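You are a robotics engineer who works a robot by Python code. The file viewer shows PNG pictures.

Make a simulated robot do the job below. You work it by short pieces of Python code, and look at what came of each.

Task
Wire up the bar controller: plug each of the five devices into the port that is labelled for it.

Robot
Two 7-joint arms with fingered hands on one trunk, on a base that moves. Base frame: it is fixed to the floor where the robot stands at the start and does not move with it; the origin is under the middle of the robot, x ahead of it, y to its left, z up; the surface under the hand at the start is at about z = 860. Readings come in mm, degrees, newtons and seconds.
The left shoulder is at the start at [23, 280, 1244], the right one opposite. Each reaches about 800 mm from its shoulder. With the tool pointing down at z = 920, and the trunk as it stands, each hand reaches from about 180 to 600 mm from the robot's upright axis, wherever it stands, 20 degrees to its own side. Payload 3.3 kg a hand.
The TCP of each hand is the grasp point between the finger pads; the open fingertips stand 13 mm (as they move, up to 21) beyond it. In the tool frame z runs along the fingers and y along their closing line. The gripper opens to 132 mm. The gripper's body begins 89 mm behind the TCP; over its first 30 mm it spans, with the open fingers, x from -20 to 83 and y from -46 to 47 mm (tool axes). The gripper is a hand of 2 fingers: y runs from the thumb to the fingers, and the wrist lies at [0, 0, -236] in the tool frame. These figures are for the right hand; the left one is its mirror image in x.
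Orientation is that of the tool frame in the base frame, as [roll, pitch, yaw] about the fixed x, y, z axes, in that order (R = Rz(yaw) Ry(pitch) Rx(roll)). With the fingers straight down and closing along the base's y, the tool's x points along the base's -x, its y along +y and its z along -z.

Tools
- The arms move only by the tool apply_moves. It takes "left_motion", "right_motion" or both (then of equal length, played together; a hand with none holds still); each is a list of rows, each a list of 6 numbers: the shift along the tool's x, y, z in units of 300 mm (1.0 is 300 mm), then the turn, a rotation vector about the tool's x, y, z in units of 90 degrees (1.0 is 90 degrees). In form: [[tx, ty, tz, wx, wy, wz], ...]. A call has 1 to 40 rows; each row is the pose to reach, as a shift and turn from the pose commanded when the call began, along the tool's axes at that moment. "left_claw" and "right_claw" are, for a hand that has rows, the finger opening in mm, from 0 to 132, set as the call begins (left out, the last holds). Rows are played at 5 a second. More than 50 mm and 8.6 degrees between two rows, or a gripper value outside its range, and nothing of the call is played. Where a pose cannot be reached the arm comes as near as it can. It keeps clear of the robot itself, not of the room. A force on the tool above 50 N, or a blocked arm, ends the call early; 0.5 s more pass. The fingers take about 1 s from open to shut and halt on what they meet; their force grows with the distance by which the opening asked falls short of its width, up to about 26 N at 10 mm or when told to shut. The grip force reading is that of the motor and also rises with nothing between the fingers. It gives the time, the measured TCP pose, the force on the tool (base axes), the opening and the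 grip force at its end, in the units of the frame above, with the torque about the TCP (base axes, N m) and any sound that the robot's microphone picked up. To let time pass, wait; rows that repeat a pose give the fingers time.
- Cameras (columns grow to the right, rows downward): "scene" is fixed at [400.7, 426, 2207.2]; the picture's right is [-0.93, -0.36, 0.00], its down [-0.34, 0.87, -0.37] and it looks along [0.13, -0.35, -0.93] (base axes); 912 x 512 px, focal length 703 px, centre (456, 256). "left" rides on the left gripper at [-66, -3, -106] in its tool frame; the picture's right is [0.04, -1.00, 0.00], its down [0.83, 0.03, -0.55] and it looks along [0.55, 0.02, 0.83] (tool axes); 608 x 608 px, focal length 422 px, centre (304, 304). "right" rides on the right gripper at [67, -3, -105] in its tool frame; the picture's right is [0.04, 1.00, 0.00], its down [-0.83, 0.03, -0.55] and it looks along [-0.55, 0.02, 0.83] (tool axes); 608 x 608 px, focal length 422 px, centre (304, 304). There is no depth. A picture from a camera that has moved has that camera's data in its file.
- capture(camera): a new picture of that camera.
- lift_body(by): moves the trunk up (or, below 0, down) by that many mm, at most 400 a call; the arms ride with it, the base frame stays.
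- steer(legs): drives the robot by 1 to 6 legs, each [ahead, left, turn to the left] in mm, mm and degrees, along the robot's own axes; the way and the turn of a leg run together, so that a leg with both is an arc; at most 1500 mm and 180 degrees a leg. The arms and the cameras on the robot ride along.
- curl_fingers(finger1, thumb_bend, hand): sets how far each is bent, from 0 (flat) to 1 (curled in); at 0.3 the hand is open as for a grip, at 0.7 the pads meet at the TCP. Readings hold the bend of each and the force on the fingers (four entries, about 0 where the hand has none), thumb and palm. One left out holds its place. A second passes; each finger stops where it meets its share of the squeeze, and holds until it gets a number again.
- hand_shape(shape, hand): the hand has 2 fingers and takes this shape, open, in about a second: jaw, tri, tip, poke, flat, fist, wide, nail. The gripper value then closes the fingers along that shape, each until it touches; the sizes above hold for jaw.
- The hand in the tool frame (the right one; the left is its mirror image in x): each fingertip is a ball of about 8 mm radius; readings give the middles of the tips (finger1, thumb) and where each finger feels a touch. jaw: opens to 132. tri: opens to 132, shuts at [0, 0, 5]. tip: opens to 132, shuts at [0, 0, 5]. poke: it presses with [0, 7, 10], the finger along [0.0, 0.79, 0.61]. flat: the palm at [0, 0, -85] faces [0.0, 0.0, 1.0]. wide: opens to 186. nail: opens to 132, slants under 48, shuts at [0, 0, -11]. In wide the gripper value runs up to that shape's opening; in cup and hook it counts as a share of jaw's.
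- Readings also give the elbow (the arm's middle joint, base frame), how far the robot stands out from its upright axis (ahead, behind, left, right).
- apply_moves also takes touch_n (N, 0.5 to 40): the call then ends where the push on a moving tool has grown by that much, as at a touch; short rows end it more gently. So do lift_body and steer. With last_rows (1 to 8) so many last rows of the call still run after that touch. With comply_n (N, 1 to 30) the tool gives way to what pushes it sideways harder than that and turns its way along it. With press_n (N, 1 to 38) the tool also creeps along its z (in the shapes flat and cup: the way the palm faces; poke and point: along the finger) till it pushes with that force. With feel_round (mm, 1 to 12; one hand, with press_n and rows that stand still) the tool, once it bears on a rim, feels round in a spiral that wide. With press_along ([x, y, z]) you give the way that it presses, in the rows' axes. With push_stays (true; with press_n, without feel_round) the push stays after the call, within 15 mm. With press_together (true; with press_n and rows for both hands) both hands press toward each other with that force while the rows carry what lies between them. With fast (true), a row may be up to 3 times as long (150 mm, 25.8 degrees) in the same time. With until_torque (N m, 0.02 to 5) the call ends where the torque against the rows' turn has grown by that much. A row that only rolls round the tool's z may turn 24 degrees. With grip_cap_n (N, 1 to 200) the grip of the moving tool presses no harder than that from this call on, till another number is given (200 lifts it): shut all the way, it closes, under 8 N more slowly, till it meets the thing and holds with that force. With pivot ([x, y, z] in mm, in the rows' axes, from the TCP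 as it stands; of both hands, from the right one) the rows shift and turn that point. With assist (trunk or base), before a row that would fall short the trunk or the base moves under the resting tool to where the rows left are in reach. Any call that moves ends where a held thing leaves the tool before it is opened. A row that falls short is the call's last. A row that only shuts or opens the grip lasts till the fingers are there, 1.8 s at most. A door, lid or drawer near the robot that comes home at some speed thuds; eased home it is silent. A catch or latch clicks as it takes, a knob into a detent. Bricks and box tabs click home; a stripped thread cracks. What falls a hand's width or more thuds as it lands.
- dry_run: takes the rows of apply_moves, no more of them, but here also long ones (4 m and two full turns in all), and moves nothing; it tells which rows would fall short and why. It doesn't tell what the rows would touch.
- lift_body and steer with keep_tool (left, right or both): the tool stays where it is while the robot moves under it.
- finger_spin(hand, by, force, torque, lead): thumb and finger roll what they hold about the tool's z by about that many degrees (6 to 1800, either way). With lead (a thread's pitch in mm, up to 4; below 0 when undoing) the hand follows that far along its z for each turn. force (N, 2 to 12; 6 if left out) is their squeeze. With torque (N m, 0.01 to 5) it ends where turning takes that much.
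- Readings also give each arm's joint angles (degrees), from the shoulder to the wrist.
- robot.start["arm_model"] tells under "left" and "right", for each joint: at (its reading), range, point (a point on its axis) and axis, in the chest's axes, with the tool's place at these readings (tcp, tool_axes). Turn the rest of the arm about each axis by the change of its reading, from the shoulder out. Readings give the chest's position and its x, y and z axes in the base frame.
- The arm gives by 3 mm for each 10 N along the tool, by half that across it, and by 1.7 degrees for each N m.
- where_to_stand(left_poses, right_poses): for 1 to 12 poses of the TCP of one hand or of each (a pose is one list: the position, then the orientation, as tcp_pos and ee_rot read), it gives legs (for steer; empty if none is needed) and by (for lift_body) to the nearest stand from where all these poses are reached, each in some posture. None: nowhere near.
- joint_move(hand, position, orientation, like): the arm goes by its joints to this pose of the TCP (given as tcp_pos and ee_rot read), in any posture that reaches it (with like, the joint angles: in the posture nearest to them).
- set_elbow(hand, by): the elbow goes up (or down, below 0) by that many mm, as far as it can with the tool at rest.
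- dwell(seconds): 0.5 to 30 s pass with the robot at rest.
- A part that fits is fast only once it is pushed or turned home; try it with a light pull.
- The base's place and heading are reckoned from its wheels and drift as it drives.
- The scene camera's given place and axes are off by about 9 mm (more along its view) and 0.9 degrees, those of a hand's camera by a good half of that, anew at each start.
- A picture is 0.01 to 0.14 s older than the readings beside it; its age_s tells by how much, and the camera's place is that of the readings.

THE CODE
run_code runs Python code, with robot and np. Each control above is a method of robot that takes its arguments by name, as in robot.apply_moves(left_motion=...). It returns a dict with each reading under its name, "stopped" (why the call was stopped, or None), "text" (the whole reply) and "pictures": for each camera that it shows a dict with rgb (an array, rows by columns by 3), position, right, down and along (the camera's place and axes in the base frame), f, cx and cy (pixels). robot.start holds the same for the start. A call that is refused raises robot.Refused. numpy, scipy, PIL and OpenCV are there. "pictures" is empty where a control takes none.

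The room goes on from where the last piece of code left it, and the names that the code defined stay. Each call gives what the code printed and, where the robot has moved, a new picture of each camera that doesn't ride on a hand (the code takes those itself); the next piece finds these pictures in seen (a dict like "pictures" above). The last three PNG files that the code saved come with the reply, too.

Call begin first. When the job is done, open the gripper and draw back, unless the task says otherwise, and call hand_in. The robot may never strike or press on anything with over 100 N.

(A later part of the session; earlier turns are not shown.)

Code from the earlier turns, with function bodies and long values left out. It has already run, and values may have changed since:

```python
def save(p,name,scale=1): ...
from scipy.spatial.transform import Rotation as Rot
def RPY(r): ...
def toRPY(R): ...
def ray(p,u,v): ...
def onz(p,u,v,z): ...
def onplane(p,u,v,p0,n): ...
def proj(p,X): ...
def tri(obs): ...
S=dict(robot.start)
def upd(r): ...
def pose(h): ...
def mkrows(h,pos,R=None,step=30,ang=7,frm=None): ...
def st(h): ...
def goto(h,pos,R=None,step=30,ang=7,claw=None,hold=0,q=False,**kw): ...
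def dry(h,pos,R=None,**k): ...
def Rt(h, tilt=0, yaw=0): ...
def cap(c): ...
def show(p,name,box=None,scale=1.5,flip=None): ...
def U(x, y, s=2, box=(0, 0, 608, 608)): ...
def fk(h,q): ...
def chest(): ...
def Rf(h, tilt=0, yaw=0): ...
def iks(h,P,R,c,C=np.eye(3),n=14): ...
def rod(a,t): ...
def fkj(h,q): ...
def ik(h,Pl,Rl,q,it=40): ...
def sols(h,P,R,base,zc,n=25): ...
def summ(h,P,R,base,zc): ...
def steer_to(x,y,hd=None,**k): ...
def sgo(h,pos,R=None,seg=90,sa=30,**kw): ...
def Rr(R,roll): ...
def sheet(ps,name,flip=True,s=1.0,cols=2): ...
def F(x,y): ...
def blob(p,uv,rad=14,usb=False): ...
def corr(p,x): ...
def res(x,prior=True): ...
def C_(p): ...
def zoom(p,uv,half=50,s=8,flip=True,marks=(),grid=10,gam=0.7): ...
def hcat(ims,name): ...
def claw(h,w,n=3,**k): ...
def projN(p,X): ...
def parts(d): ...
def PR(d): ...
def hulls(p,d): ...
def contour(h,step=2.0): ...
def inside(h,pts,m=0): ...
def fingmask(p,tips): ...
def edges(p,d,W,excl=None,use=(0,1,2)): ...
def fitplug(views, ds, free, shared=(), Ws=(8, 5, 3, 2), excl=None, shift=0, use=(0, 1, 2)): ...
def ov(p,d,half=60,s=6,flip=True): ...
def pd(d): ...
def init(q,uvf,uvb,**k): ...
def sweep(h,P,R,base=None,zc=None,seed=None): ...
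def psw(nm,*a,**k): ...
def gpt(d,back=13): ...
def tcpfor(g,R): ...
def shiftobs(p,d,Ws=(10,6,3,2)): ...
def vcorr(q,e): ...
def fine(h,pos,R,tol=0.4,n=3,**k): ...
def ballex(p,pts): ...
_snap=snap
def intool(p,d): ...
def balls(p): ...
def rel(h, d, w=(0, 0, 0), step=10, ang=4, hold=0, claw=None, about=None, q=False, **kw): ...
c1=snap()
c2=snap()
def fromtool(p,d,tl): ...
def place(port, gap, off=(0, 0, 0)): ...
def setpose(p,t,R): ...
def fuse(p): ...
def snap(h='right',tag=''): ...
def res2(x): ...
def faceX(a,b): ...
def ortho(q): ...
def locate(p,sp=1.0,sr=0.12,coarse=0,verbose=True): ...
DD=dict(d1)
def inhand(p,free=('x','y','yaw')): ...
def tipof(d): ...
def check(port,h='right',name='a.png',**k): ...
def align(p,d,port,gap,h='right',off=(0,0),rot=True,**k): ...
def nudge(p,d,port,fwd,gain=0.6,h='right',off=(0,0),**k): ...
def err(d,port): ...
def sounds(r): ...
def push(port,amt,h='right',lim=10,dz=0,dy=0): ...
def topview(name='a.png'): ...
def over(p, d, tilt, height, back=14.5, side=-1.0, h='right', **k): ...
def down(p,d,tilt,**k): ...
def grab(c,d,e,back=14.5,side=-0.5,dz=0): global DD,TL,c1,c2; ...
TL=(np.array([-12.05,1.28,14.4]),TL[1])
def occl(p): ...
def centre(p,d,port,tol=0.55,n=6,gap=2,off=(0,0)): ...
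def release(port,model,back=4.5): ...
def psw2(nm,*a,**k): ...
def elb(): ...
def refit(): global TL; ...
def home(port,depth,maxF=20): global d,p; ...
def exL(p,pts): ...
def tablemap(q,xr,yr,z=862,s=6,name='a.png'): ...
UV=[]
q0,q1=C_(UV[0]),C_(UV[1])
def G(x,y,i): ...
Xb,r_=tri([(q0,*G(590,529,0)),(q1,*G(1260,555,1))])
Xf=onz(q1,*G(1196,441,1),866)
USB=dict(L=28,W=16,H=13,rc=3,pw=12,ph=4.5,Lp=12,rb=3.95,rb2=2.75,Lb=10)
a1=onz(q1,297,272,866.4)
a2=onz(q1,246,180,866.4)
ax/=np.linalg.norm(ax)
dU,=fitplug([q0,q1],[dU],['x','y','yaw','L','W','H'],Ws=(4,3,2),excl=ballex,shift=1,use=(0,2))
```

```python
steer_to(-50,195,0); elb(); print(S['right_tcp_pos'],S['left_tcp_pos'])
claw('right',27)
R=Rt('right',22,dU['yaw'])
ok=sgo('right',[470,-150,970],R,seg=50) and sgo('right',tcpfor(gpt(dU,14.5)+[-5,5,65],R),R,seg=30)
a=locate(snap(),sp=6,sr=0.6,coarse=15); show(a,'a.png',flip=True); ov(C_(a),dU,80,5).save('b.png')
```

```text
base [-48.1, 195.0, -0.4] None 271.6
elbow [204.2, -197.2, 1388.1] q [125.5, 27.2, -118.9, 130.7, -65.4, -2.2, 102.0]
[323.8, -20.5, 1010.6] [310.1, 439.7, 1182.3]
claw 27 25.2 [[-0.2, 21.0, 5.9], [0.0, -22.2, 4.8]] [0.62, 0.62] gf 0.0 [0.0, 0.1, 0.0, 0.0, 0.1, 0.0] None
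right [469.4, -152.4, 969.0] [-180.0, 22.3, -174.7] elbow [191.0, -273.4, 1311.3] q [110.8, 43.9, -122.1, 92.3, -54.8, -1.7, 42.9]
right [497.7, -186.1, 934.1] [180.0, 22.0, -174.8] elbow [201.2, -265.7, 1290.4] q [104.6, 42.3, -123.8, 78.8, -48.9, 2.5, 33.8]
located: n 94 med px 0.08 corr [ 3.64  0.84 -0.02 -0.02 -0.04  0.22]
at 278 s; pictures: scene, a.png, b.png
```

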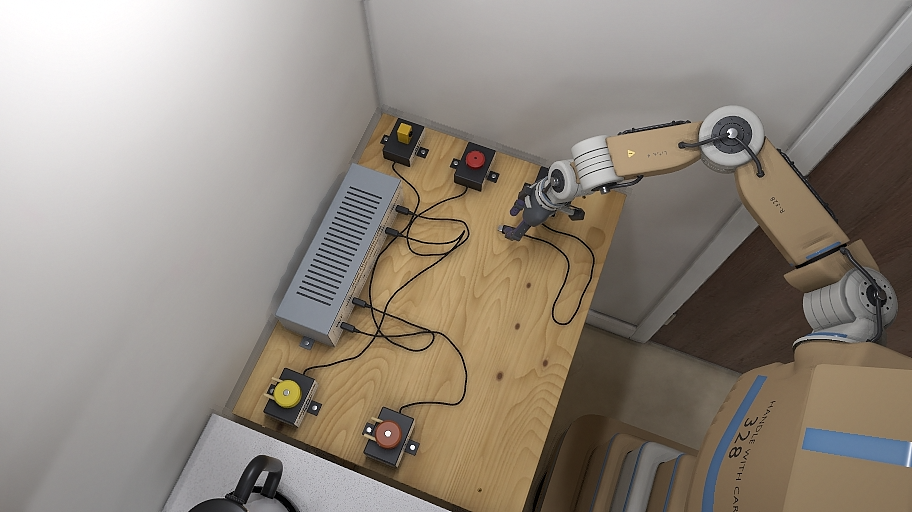

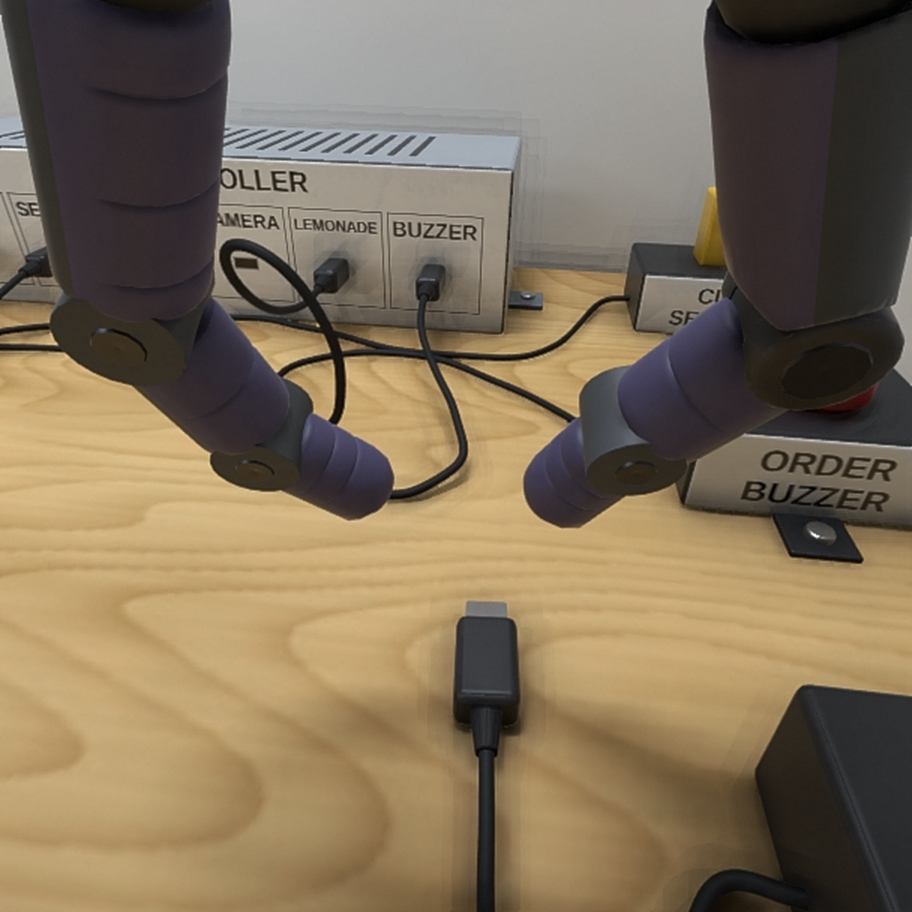

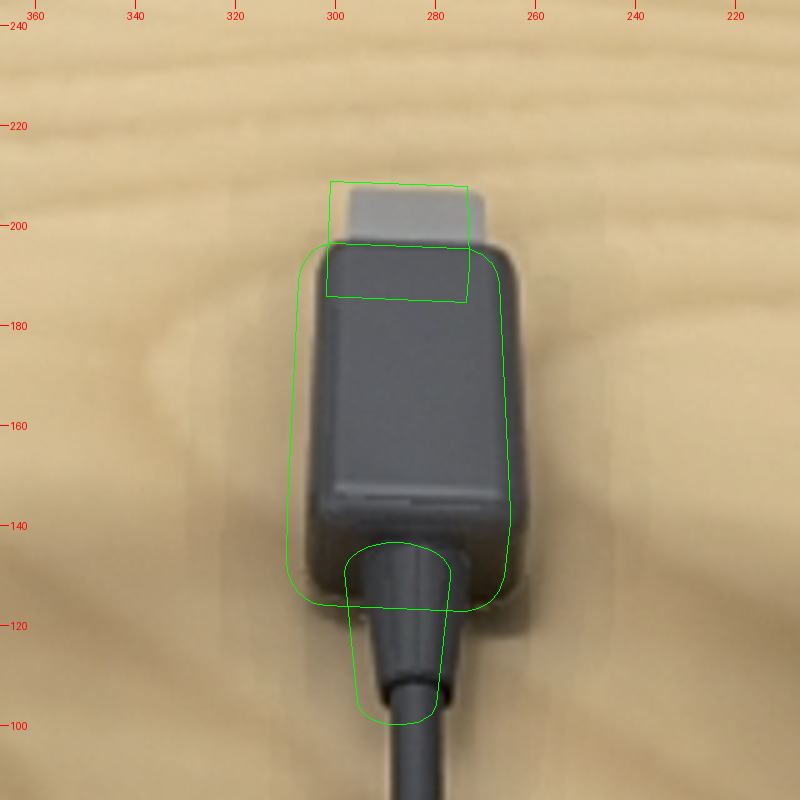

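```python
OFF=np.array([3.6,0.8,0.0,0.2])
def snap(h='right',tag=''):
    p=_snap(h,tag); p['tips']=S[h+'_fingertips']; fuse(p)
    return setpose(p,p['tcp']+OFF[:3],RPY([0,0,OFF[3]])@p['R'])
dU,=fitplug([C_(a)],[dU],['x','y','yaw'],Ws=(8,4,2),use=(0,2)); pd(dU)
over(a,dU,22,22,step=4,touch_n=4); elb()
b=locate(snap()); dU,=fitplug([C_(b)],[dU],['x','y','yaw'],Ws=(6,3),use=(0,2),excl=ballex); pd(dU)
show(b,'b.png',flip=True)
if not S['stopped']:
    c,dU,e=down(b,dU,22); elb()
    x,=fitplug([C_(c)],[dU],['x','y','yaw','W','rc','L'],Ws=(3,2),use=(0,2),excl=ballex); pd(x)
    ov(C_(c),dU,80,6).save('a.png'); show(c,'b.png',flip=True)
```

```text
n 97 med 0.06 shift 
{'L': 27.6, 'W': 16.7, 'H': 12.9, 'rc': 3.1, 'pw': 12.0, 'ph': 4.5, 'Lp': 9.0, 'rb': 3.95, 'rb2': 2.75, 'Lb': 10.0, 'x': 518.96, 'y': -192.26, 'z': 866.4, 'roll': 0.0, 'pitch': 0.0, 'yaw': 4.71}
move [  1.34  -9.24 -41.19] [ 0.01  0.1  -0.71]
right t 281.3 pos [495.1, -194.9, 895.9] rot [179.9, 22.0, -175.8] F [0.4, 0.0, 0.3] T [0.0, -0.01, 0.01] w 25.3 gf 0.0 stopped None
elbow [203.6, -266.0, 1261.5] q [98.8, 42.4, -123.8, 75.9, -44.6, 0.8, 32.7]
located: n 61 med px 0.09 corr [ 0.09  0.35 -0.56 -0.    0.05  0.03]
n 95 med 0.12 shift 
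{'L': 27.6, 'W': 16.7, 'H': 12.9, 'rc': 3.1, 'pw': 12.0, 'ph': 4.5, 'Lp': 9.0, 'rb': 3.95, 'rb2': 2.75, 'Lb': 10.0, 'x': 519.22, 'y': -192.23, 'z': 866.4, 'roll': 0.0, 'pitch': 0.0, 'yaw': 5.03}
move [  3.36  -0.52 -25.89] [-0.06 -0.06  0.64]
right t 285.7 pos [498.5, -194.3, 876.1] rot [-179.8, 22.0, -175.2] F [-0.1, -0.1, -0.3] T [-0.03, 0.03, 0.0] w 25.8 gf 0.0 stopped stopped in row 19 (right hand): the force on the tool changed by as much as was asked; the commanded pose now lies on the row's line, as far along as the tool got
located: n 48 med px 0.07 corr [ 0.04  0.22 -0.94 -0.07  0.03  0.02]
n 94 med 0.22 shift 
{'L': 27.6, 'W': 16.7, 'H': 12.9, 'rc': 3.1, 'pw': 12.0, 'ph': 4.5, 'Lp': 9.0, 'rb': 3.95, 'rb2': 2.75, 'Lb': 10.0, 'x': 519.03, 'y': -191.93, 'z': 866.4, 'roll': 0.0, 'pitch': 0.0, 'yaw': 5.13}
tips rel. to plug front [-15.02  -0.24   4.53] ball bottom 862.931894459773 [0.2, 0.0, 0.0, 0.0, 0.0, 0.1]
elbow [207.9, -257.8, 1248.8] q [95.4, 41.0, -123.8, 73.0, -42.1, 0.4, 31.3]
n 96 med 0.11 shift 
{'L': 27.32, 'W': 16.8, 'H': 12.9, 'rc': 2.94, 'pw': 12.0, 'ph': 4.5, 'Lp': 9.0, 'rb': 3.95, 'rb2': 2.75, 'Lb': 10.0, 'x': 518.96, 'y': -192.05, 'z': 866.4, 'roll': 0.0, 'pitch': 0.0, 'yaw': 4.78}
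at 286 s; pictures: scene, a.png, b.png
```

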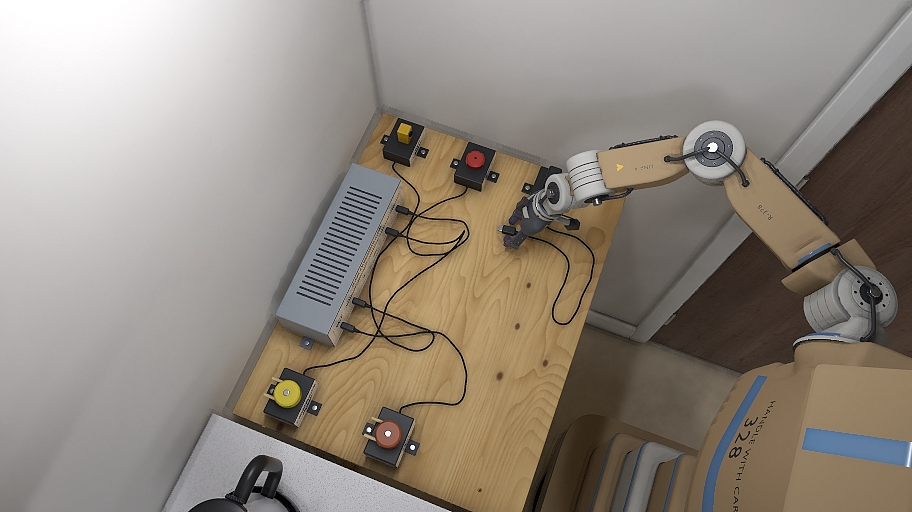

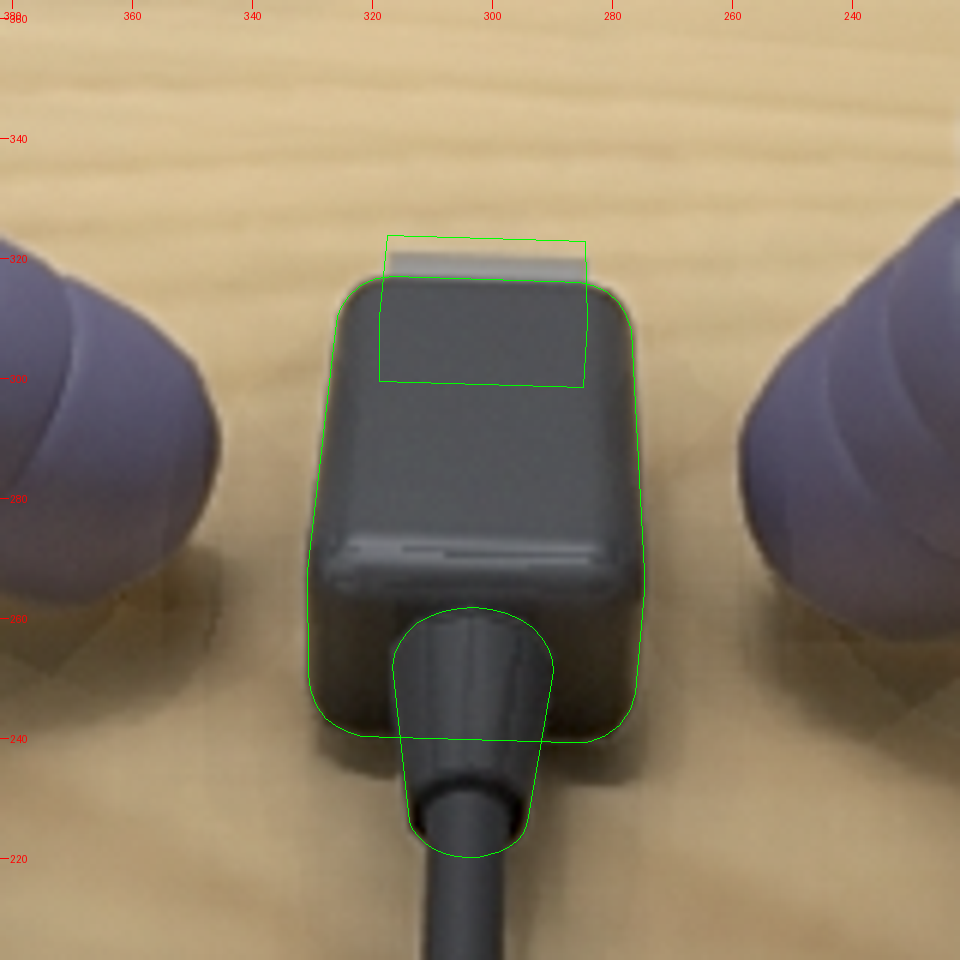

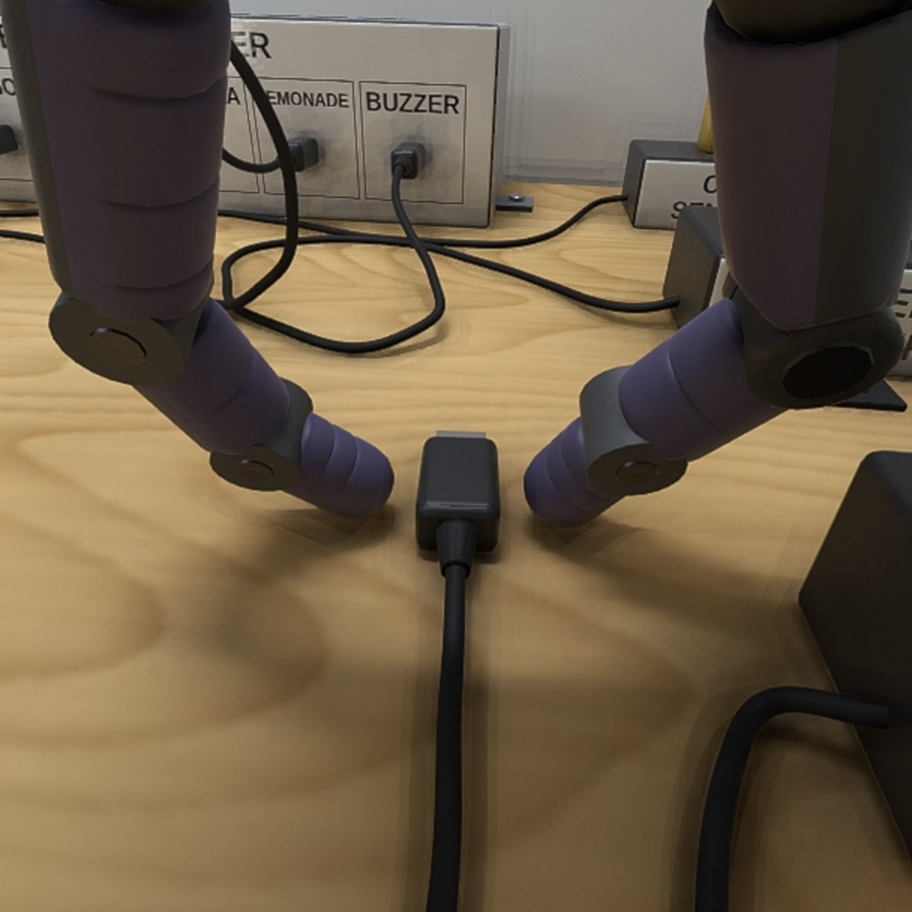

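```python
USB.update(L=27.4,W=16.8,rc=3.0,Lp=8.3); dU.update(USB)
grab(c,dU,e,dz=-0.3); refit(); elb()
```

```text
right t 286.8 pos [498.6, -194.7, 875.9] rot [-179.8, 22.0, -175.2] F [0.2, -0.6, 1.0] T [-0.01, -0.01, -0.03] w 25.7 gf 0.1 stopped None
claw 0 13.6 [[-0.4, 14.2, 5.1], [0.3, -14.0, 3.7]] [0.66, 0.66] gf 11.4 [11.2, 0.1, 0.0, 0.0, 11.1, 0.0] None
located: n 48 med px 0.08 corr [ 0.1  -0.29  0.58 -0.09 -0.02  0.02]
n 27 med 0.16 shift 
{'L': 27.4, 'W': 16.8, 'H': 12.9, 'rc': 3.0, 'pw': 12.0, 'ph': 4.5, 'Lp': 8.3, 'rb': 3.95, 'rb2': 2.75, 'Lb': 10.0, 'x': 518.82, 'y': -191.97, 'z': 866.4, 'roll': 0.0, 'pitch': 0.0, 'yaw': 4.6}
TL [-12.27   1.06  14.04] [-179.82  -22.02 -179.69]
right t 289.3 pos [501.3, -194.8, 887.2] rot [-179.8, 22.0, -175.2] F [0.1, -0.4, 0.5] T [-0.01, 0.0, -0.02] w 13.7 gf 11.6 stopped None
right t 290.7 pos [517.7, -194.3, 909.3] rot [-179.8, 22.0, -175.2] F [0.0, 0.5, 0.3] T [-0.01, 0.0, 0.04] w 13.7 gf 11.7 stopped None
[11.0, 0.0, 0.0, 0.0, 10.9, 0.1]
n 29 med 0.18 shift 
866.4054049851278 [-12.31   1.05  14.05] [-179.82  -22.02 -179.69]
n 55 med 0.04 shift 
901.0260867695351 [-12.01   0.71  13.9 ] [-179.87  -22.02 -179.56]
TL [-12.15   0.88  13.97]
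elbow [214.0, -249.7, 1266.2] q [98.9, 38.8, -122.8, 68.6, -46.3, 4.7, 30.1]
at 291 s; pictures: scene, a.png
```

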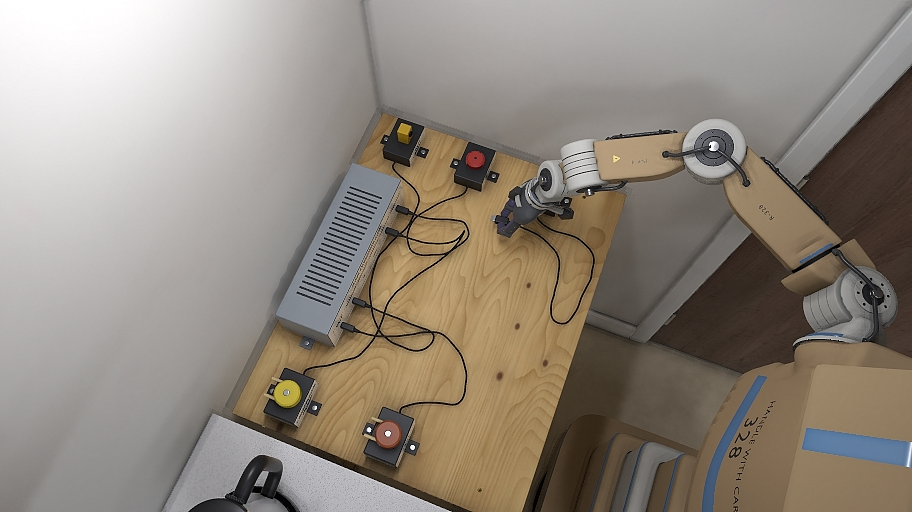

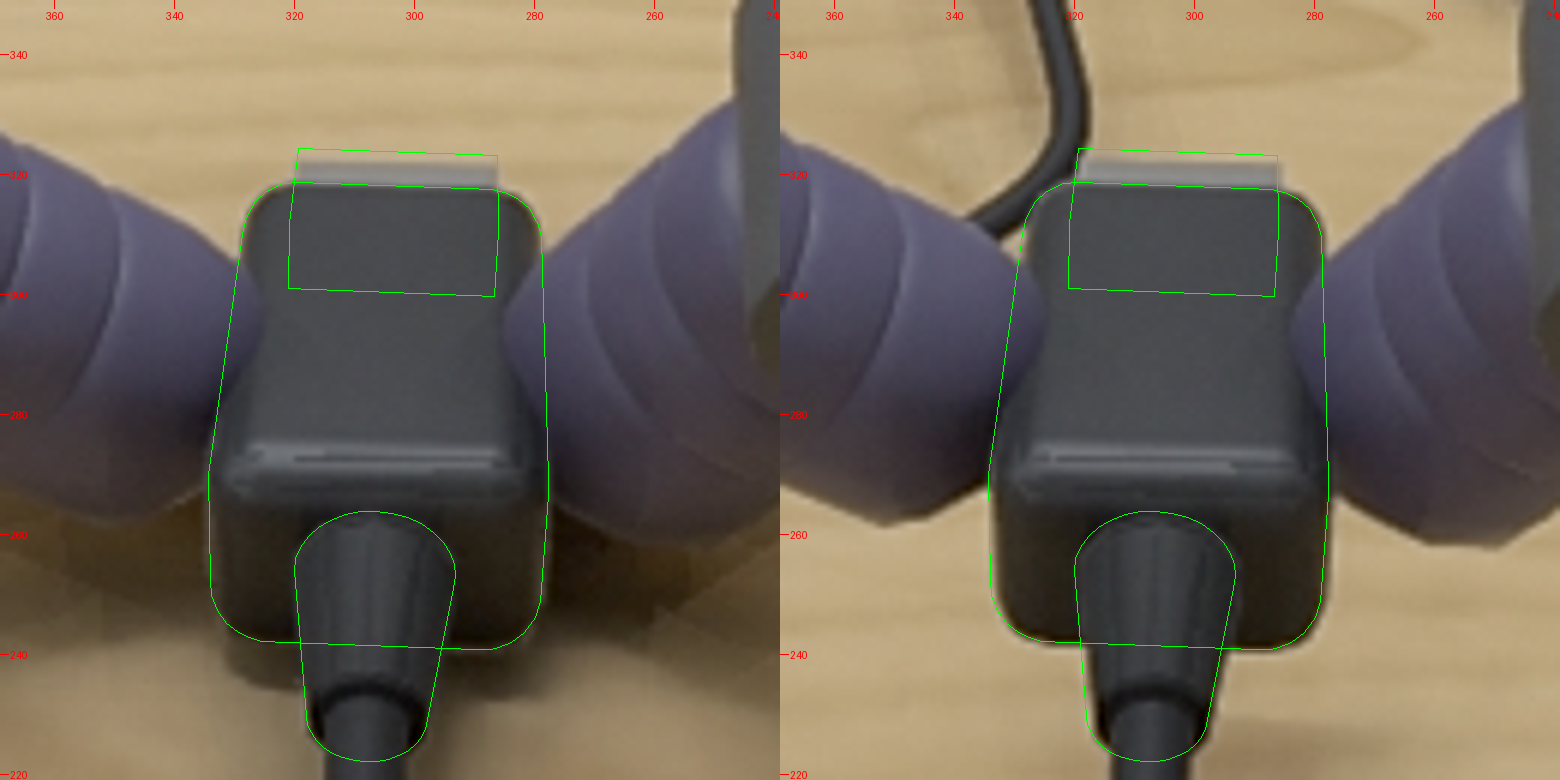

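```python
for p_,d0_ in ((c,dU),(c1,None),(c2,None)):
    x,=fitplug([C_(p_)],[d0_ or fromtool(p_,DD,TL)],['x','y','z','yaw','roll'],Ws=(3,2,2),use=(0,2),excl=ballex); print(x['roll'],x['yaw'],intool(p_,x)[0],toRPY(intool(p_,x)[1]))
TL=((TL[0]+intool(c2,x)[0])/2,intool(c2,x)[1])
ov(C_(c2),x,55,8).save('a.png')
R=Rt('right',22,3)
sgo('right',[490,-130,920],R,step=10) and sgo('right',[490,0,920],R,step=12,seg=200)
c3=snap(); show(c3,'b.png',flip=True)
```

```text
n 95 med 0.06 shift 
0.1808938086649158 4.848654885644897 [-12.09   0.25  14.63] [-179.52  -21.99  179.98]
n 29 med 0.0 shift 
-0.8416296404671133 4.539119271816732 [-12.26   1.01  13.96] [ 179.31  -22.02 -179.62]
n 56 med 0.09 shift 
-1.6012448569173823 4.432820280595998 [-12.06   0.71  13.97] [ 178.43  -22.02 -179.51]
right [490.3, -129.6, 920.4] [179.7, 21.8, -177.1] elbow [215.8, -245.4, 1277.6] q [100.4, 37.9, -118.2, 83.4, -52.5, -4.9, 43.2]
right [488.5, -1.7, 918.7] [-179.7, 21.8, -176.8] elbow [257.3, -155.6, 1268.9] q [98.7, 19.1, -114.3, 80.9, -58.5, -8.4, 59.1]
at 296 s; pictures: scene, a.png, b.png
```

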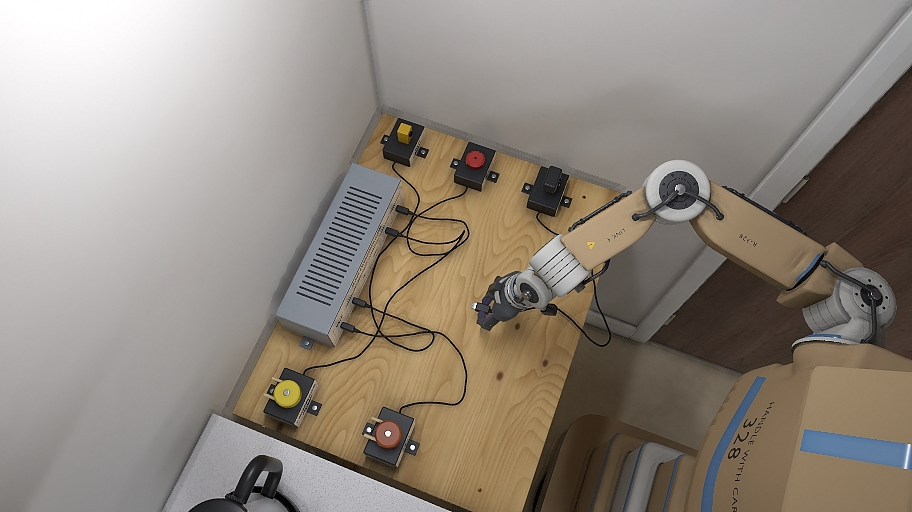

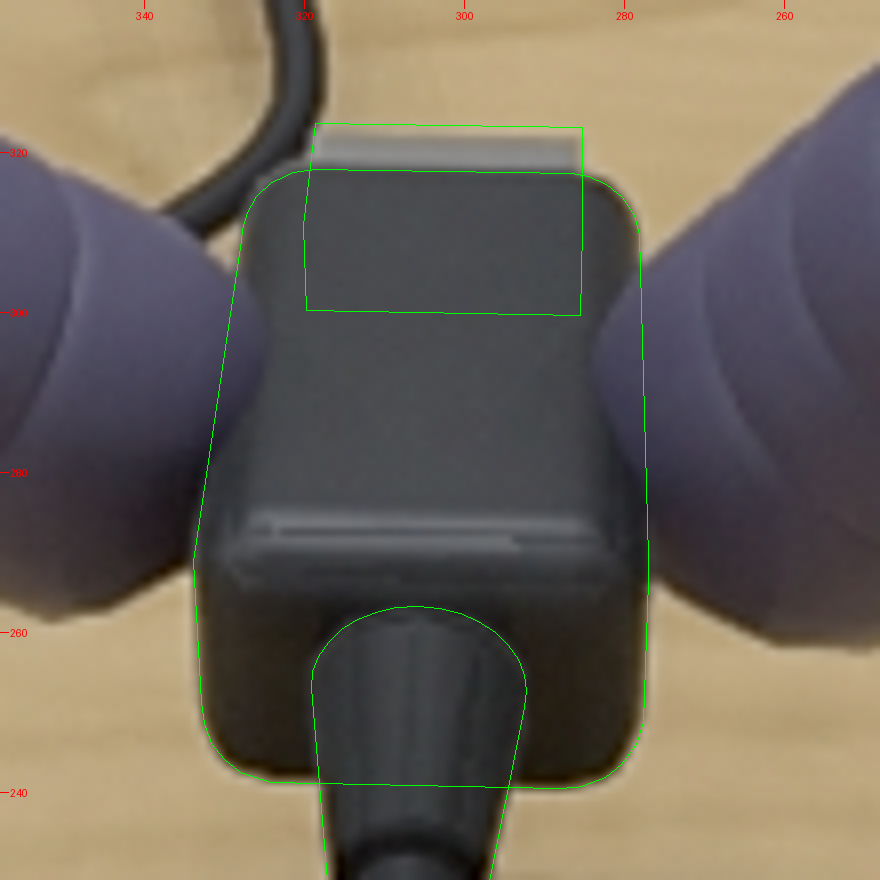

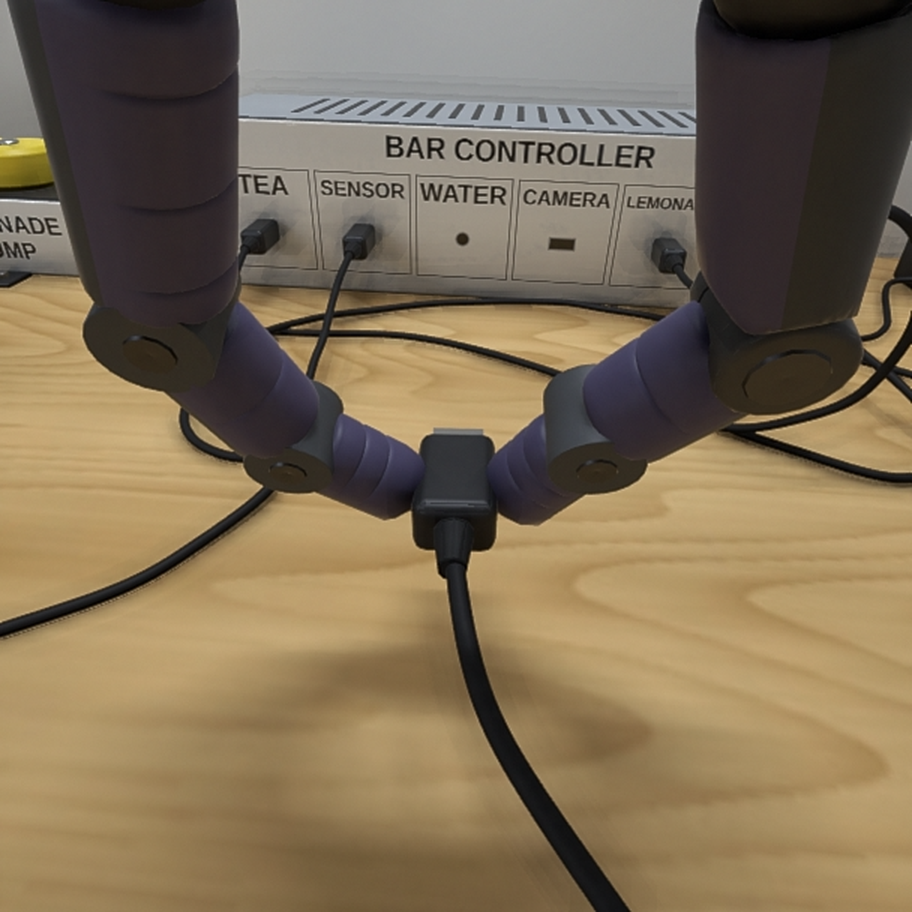

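```python
sgo('right',[535,5,925],Rt('right',22,0),step=12)
r=upd(robot.steer(legs=[[0,0,21]],keep_tool='right')); st('right'); elb(); print(S['robot x, y, heading'])
if not S['stopped']:
    sgo('right',[575,10,925],Rt('right',22,0),step=12)
    steer_to(-24,80,keep_tool='right'); st('right'); elb()
```

```text
right [535.3, 5.8, 925.3] [180.0, 22.0, 179.8] elbow [265.1, -112.9, 1266.5] q [97.3, 10.6, -116.4, 61.3, -57.0, -0.4, 54.4]
right t 300.8 pos [533.5, -2.2, 924.6] rot [179.9, 22.2, 179.2] F [0.5, 0.3, 0.5] T [-0.01, -0.03, 0.0] w 13.7 gf 12.0 stopped None
elbow [338.1, -174.0, 1276.3] q [101.8, 48.3, -116.0, 99.4, -63.9, -16.8, 70.4]
[-52.6, 192.8, 20.5]
right [574.2, 12.4, 924.2] [179.9, 22.0, 179.8] elbow [347.8, -144.5, 1271.5] q [99.9, 42.5, -115.1, 85.2, -61.5, -11.6, 62.8]
base [-18.9, 81.4, 20.4] None 305.7
right t 305.7 pos [575.2, 10.5, 925.7] rot [-180.0, 22.0, 179.9] F [-0.1, 0.6, -0.6] T [0.05, -0.04, -0.01] w 13.4 gf 11.2 stopped None
elbow [392.1, -167.8, 1269.2] q [97.0, 24.6, -110.5, 80.6, -68.0, -13.1, 76.6]
at 306 s; pictures: scene
```

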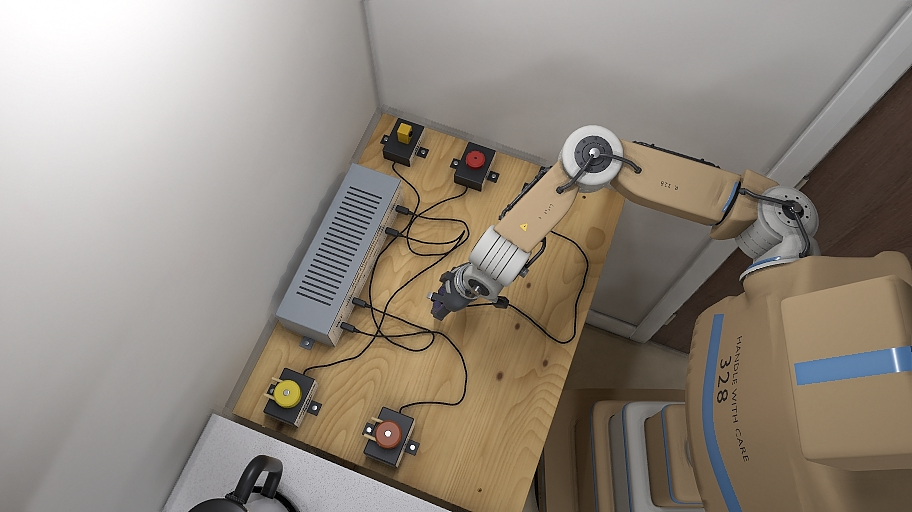

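```python
steer_to(78,45,keep_tool='right'); st('right'); elb()
sgo('right',[640,5,918],Rt('right',22,0),step=10)
p0_=snap(); a=locate(p0_,sp=6,sr=0.6,coarse=15)
OFF=OFF+np.r_[a['tcp']-p0_['tcp'],Rot.from_matrix(a['R']@p0_['R'].T).as_rotvec(degrees=True)[2]]; OFF[2]=0; print(OFF)
x,=fitplug([C_(a)],[fromtool(a,DD,TL)],['x','y','z','yaw','roll'],Ws=(4,2,2),use=(0,2),excl=ballex); print(intool(a,x)[0],toRPY(intool(a,x)[1]),TL[0],toRPY(TL[1]))
show(a,'b.png',flip=True); hcat([zoom(c2,(304,280),55,6),ov(C_(a),x,55,6)],'a.png')
```

```text
base [76.0, 38.4, 20.6] None 308.7
right t 308.7 pos [574.8, 10.1, 925.1] rot [-180.0, 22.0, 179.9] F [-0.2, -0.4, -1.3] T [-0.01, 0.0, 0.01] w 13.7 gf 11.7 stopped None
elbow [486.8, -179.2, 1267.7] q [96.2, 19.2, -106.4, 100.7, -79.2, -19.4, 102.3]
right [641.4, 4.7, 919.0] [-180.0, 22.0, 179.9] elbow [484.7, -184.1, 1275.8] q [98.3, 19.2, -113.6, 84.8, -68.0, -13.2, 86.2]
located: n 120 med px 0.04 corr [-3.55  2.03  0.77  0.02 -0.06 -0.03]
[0.05 2.83 0.   0.17]
n 55 med 0.23 shift 
[-11.78   0.82  13.4 ] [-179.52  -22.02  179.53] [-12.1    0.8   13.97] [ 178.43  -22.02 -179.51]
at 311 s; pictures: scene, b.png, a.png
```

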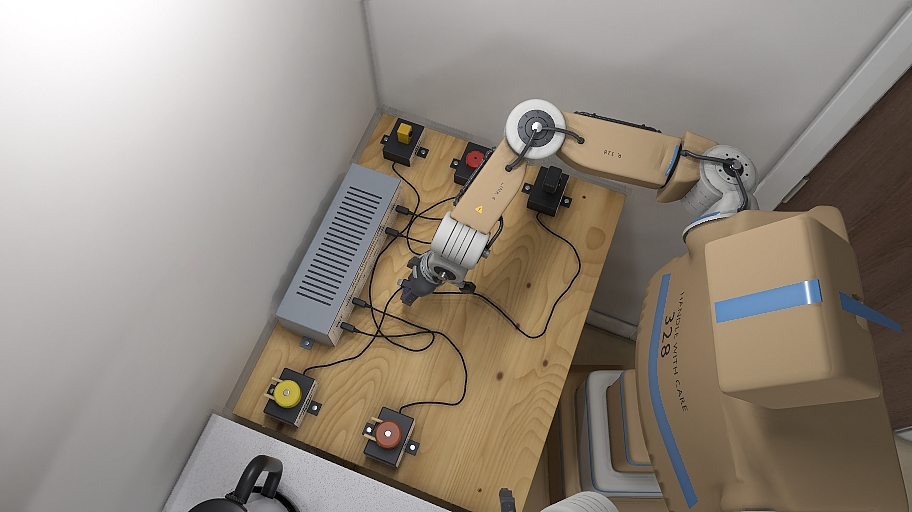

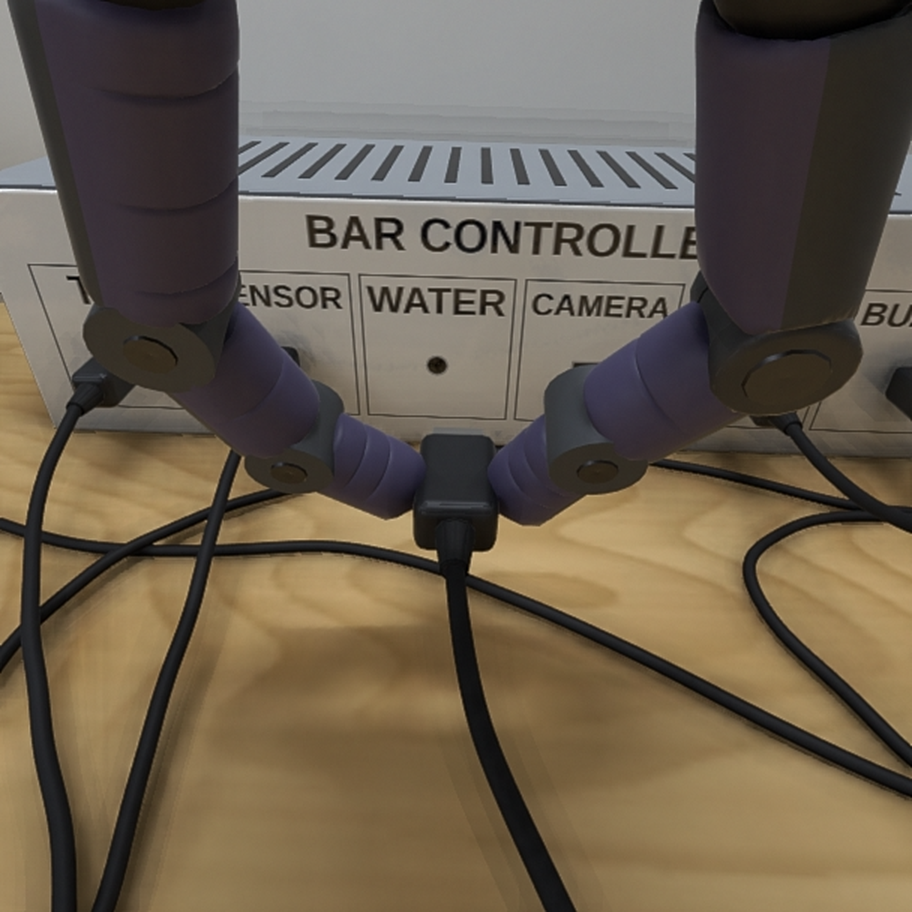

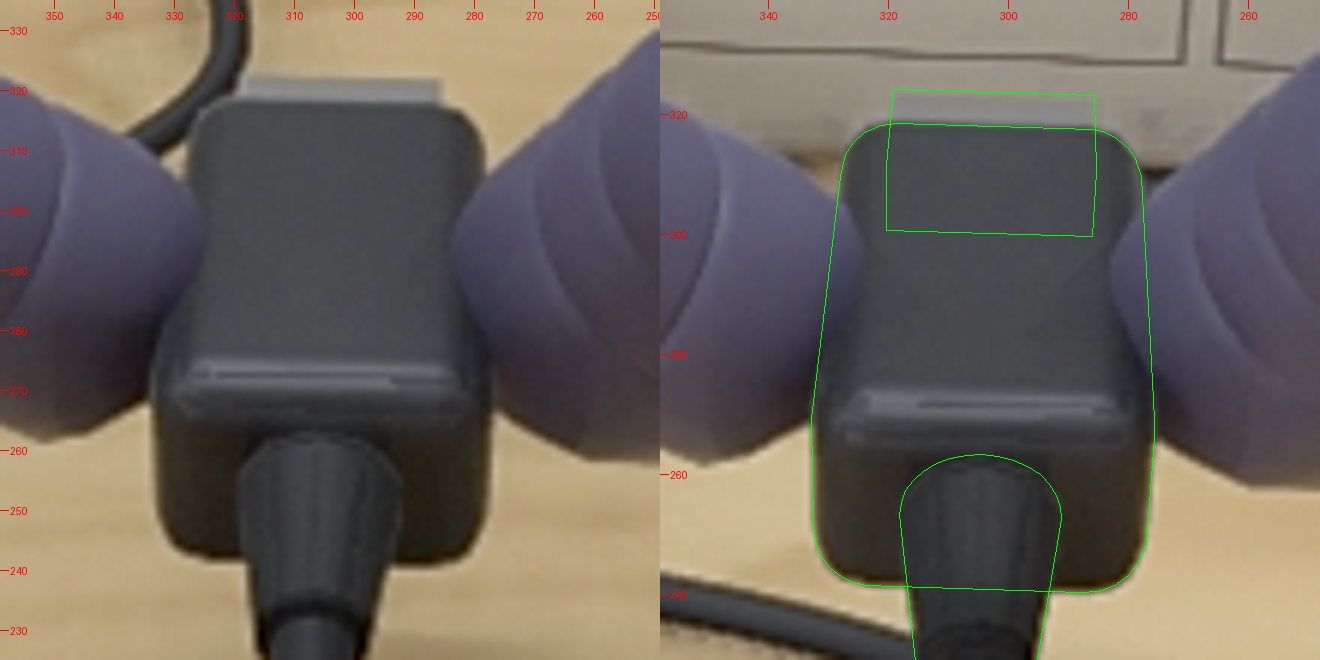

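```python
TL=(np.array([-12.0,0.82,13.75]),intool(a,x)[1])
def inhand(p,free=('x','y','yaw','roll')):
    d=fromtool(p,DD,TL); d2,=fitplug([C_(p)],[d],list(free),Ws=(4,2),excl=ballex,use=(0,2))
    print('in-hand change',{k:round(float(d2[k]-d[k]),2) for k in free}); return d2
P,R=place('CAMERA',18); P=P-OFF[:3]; P2,_=place('CAMERA',-12); dry('right',P2,R)
ok=sgo('right',[685,-15,910],R,step=8) and sgo('right',P,R,step=8)
if ok:
    p,d=check('CAMERA'); align(p,d,'CAMERA',5); p,d=check('CAMERA'); show(p,'b.png',flip=True); elb()
```

```text
every row is in reach
right fingertips at the last pose, as now bent (base frame): [[726.0, -24.0, 897.0], [726.0, -52.0, 898.0]]
right [683.5, -13.6, 908.7] [-179.5, 22.0, 179.6] elbow [486.1, -180.5, 1265.5] q [96.5, 19.5, -115.6, 73.1, -63.6, -9.8, 75.7]
right [696.5, -42.0, 903.1] [-179.6, 22.0, 179.6] elbow [490.1, -204.6, 1260.3] q [96.0, 23.6, -116.3, 73.5, -61.4, -10.0, 72.0]
located: n 90 med px 0.06 corr [ 0.41  0.9   0.33 -0.01 -0.01 -0.05]
n 57 med 0.13 shift 
in-hand change {'x': -0.09, 'y': 0.05, 'yaw': 0.01, 'roll': -0.05}
tip rel. to port (depth, left, up) [-16.24  -0.51   1.24] roll,pitch,yaw err [-0.17 -0.01  0.18]
move [11.24  0.47 -1.24] turn [ 0.17  0.01 -0.18]
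right t 314.9 pos [708.5, -41.5, 901.4] rot [180.0, 21.8, 179.4] F [-0.3, 0.2, 0.0] T [0.02, 0.0, 0.0] w 13.6 gf 12.0 stopped None
located: n 83 med px 0.07 corr [-0.26  0.98  0.82  0.01  0.03  0.01]
n 56 med 0.21 shift 
in-hand change {'x': -0.08, 'y': 0.14, 'yaw': 0.16, 'roll': 0.02}
tip rel. to port (depth, left, up) [-5.01 -0.08 -1.17] roll,pitch,yaw err [0.33 0.22 0.35]
elbow [487.6, -200.4, 1258.9] q [95.3, 22.8, -116.5, 69.1, -60.1, -8.1, 69.1]
at 315 s; pictures: scene, a.png, b.png
```

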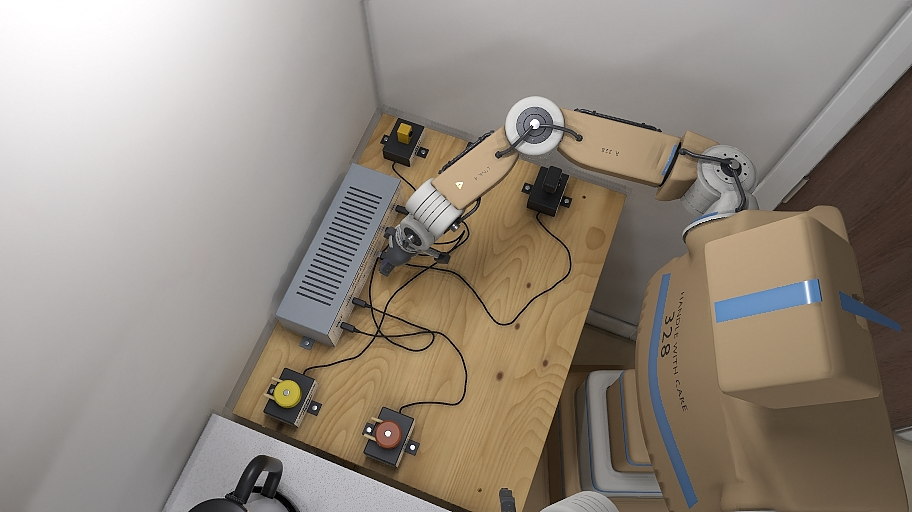

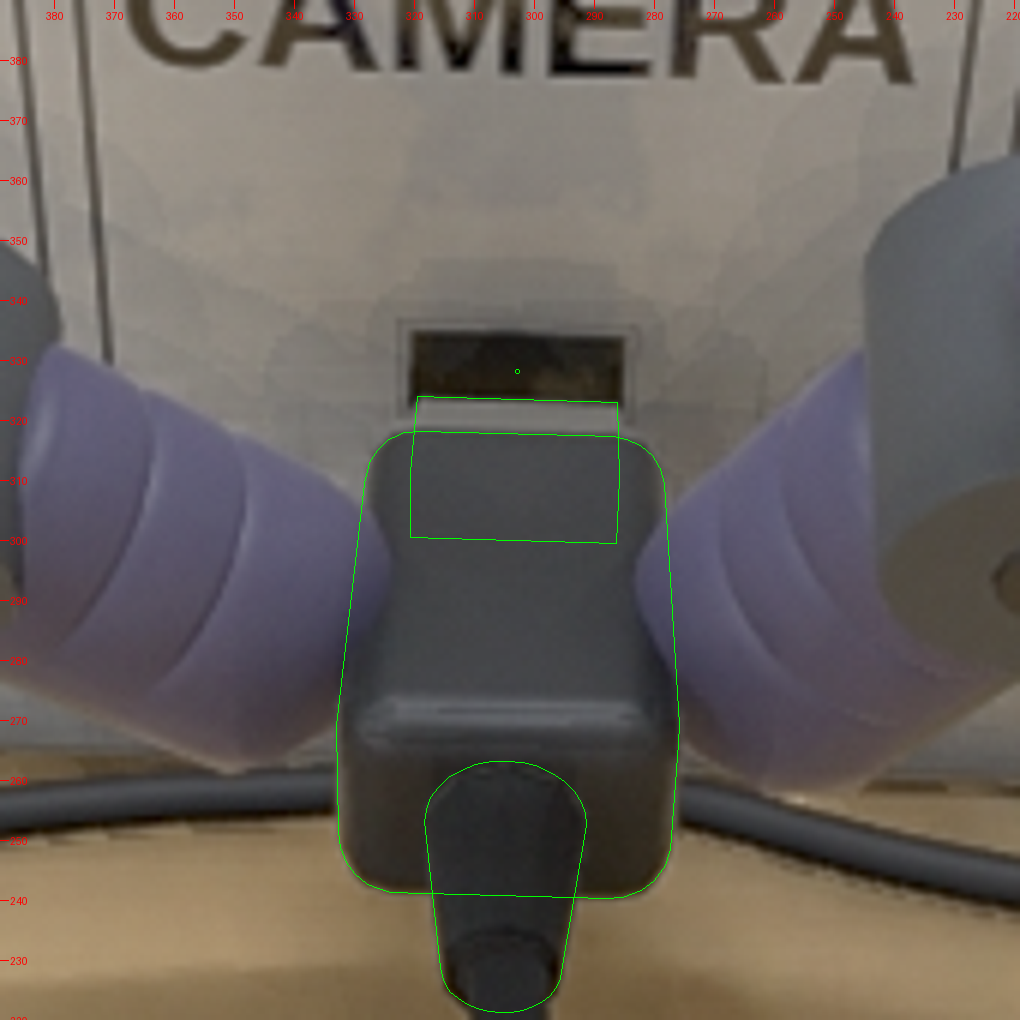

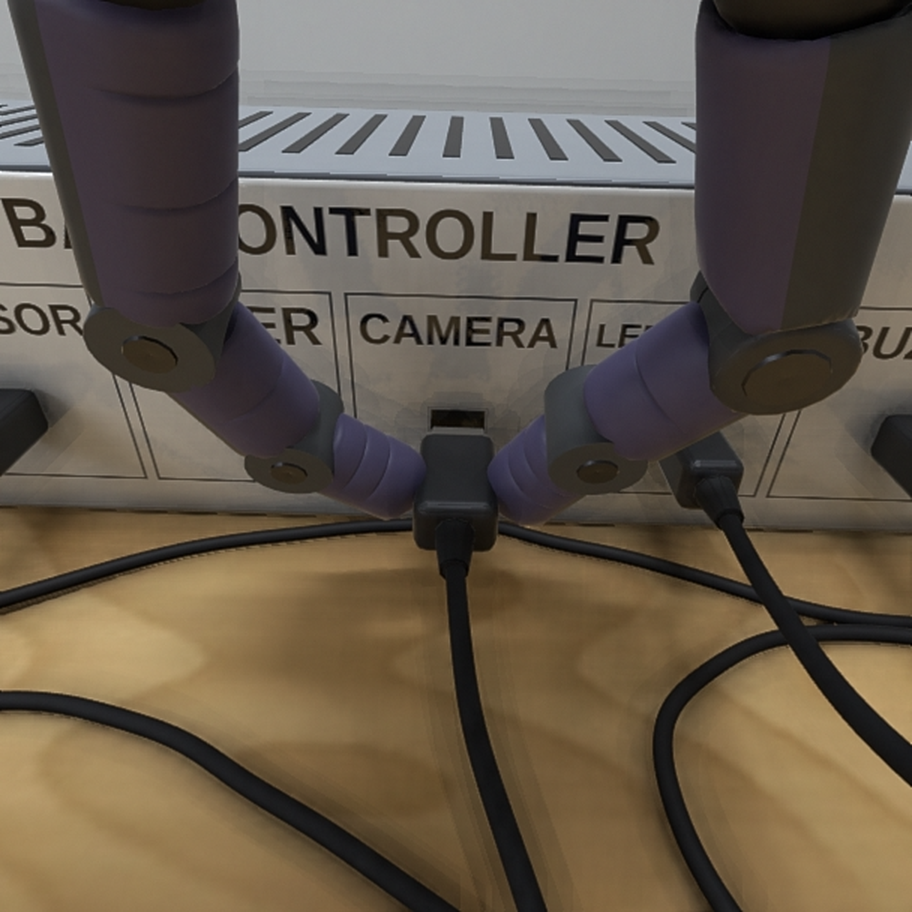

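```python
p,d=centre(p,d,'CAMERA',off=(0,-0.3),tol=0.45)
e=err(d,'CAMERA'); check('CAMERA',name='b.png')
if np.hypot(e[1],e[2]+0.3)<0.7:
    r=nudge(p,d,'CAMERA',5.5,gain=0.5,step=0.6,touch_n=4,off=(0,-0.3)); print(sounds(r)); p,d=check('CAMERA')
```

```text
move [2.41 0.05 0.61]
located: n 81 med px 0.08 corr [0.63 1.39 0.55 0.05 0.02 0.06]
n 53 med 0.21 shift 
in-hand change {'x': -0.09, 'y': 0.08, 'yaw': 0.08, 'roll': 0.01}
tip rel. to port (depth, left, up) [-3.42 -0.64 -0.3 ] roll,pitch,yaw err [0.33 0.15 0.27]
move [1.14 0.44 0.  ]
located: n 82 med px 0.07 corr [ 0.64  1.85  1.03  0.04 -0.03  0.05]
n 49 med 0.17 shift 
in-hand change {'x': -0.11, 'y': 0.07, 'yaw': 0.02, 'roll': 0.01}
tip rel. to port (depth, left, up) [-1.3  -0.34  0.13] roll,pitch,yaw err [0.32 0.19 0.25]
move [-0.56  0.24 -0.3 ]
located: n 81 med px 0.08 corr [-0.32  1.47  1.31  0.02 -0.    0.03]
n 53 med 0.23 shift 
in-hand change {'x': -0.08, 'y': 0.12, 'yaw': 0.1, 'roll': 0.02}
tip rel. to port (depth, left, up) [-2.04  0.54 -0.43] roll,pitch,yaw err [0.35 0.17 0.32]
move [ 0.03 -0.38  0.09]
located: n 81 med px 0.08 corr [-0.3   1.51  1.25  0.02 -0.    0.01]
n 54 med 0.23 shift 
in-hand change {'x': -0.06, 'y': 0.12, 'yaw': 0.13, 'roll': 0.01}
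tip rel. to port (depth, left, up) [-2.41  0.27  0.03] roll,pitch,yaw err [0.36 0.1  0.33]
located: n 81 med px 0.07 corr [-0.3   1.51  1.25  0.02 -0.    0.01]
n 54 med 0.24 shift 
in-hand change {'x': -0.07, 'y': 0.1, 'yaw': 0.1, 'roll': 0.01}
tip rel. to port (depth, left, up) [-2.42  0.25  0.04] roll,pitch,yaw err [0.36 0.11 0.31]
move [ 5.5  -0.16 -0.17]
right t 321.2 pos [713.9, -41.7, 902.0] rot [180.0, 21.8, 179.4] F [-2.1, -0.5, -0.9] T [-0.01, 0.01, -0.01] w 13.7 gf 25.2 stopped stopped in row 11 (right hand): the force on the tool changed by as much as was asked; the commanded pose now lies on the row's line, as far along as the tool got
[]
located: n 78 med px 0.08 corr [0.82 1.33 0.5  0.04 0.   0.02]
n 48 med 0.16 shift 
in-hand change {'x': -0.01, 'y': 0.44, 'yaw': -0.49, 'roll': 0.16}
tip rel. to port (depth, left, up) [ 1.65 -0.17 -0.32] roll,pitch,yaw err [ 0.46  0.19 -0.29]
at 321 s; pictures: scene, b.png, a.png
```

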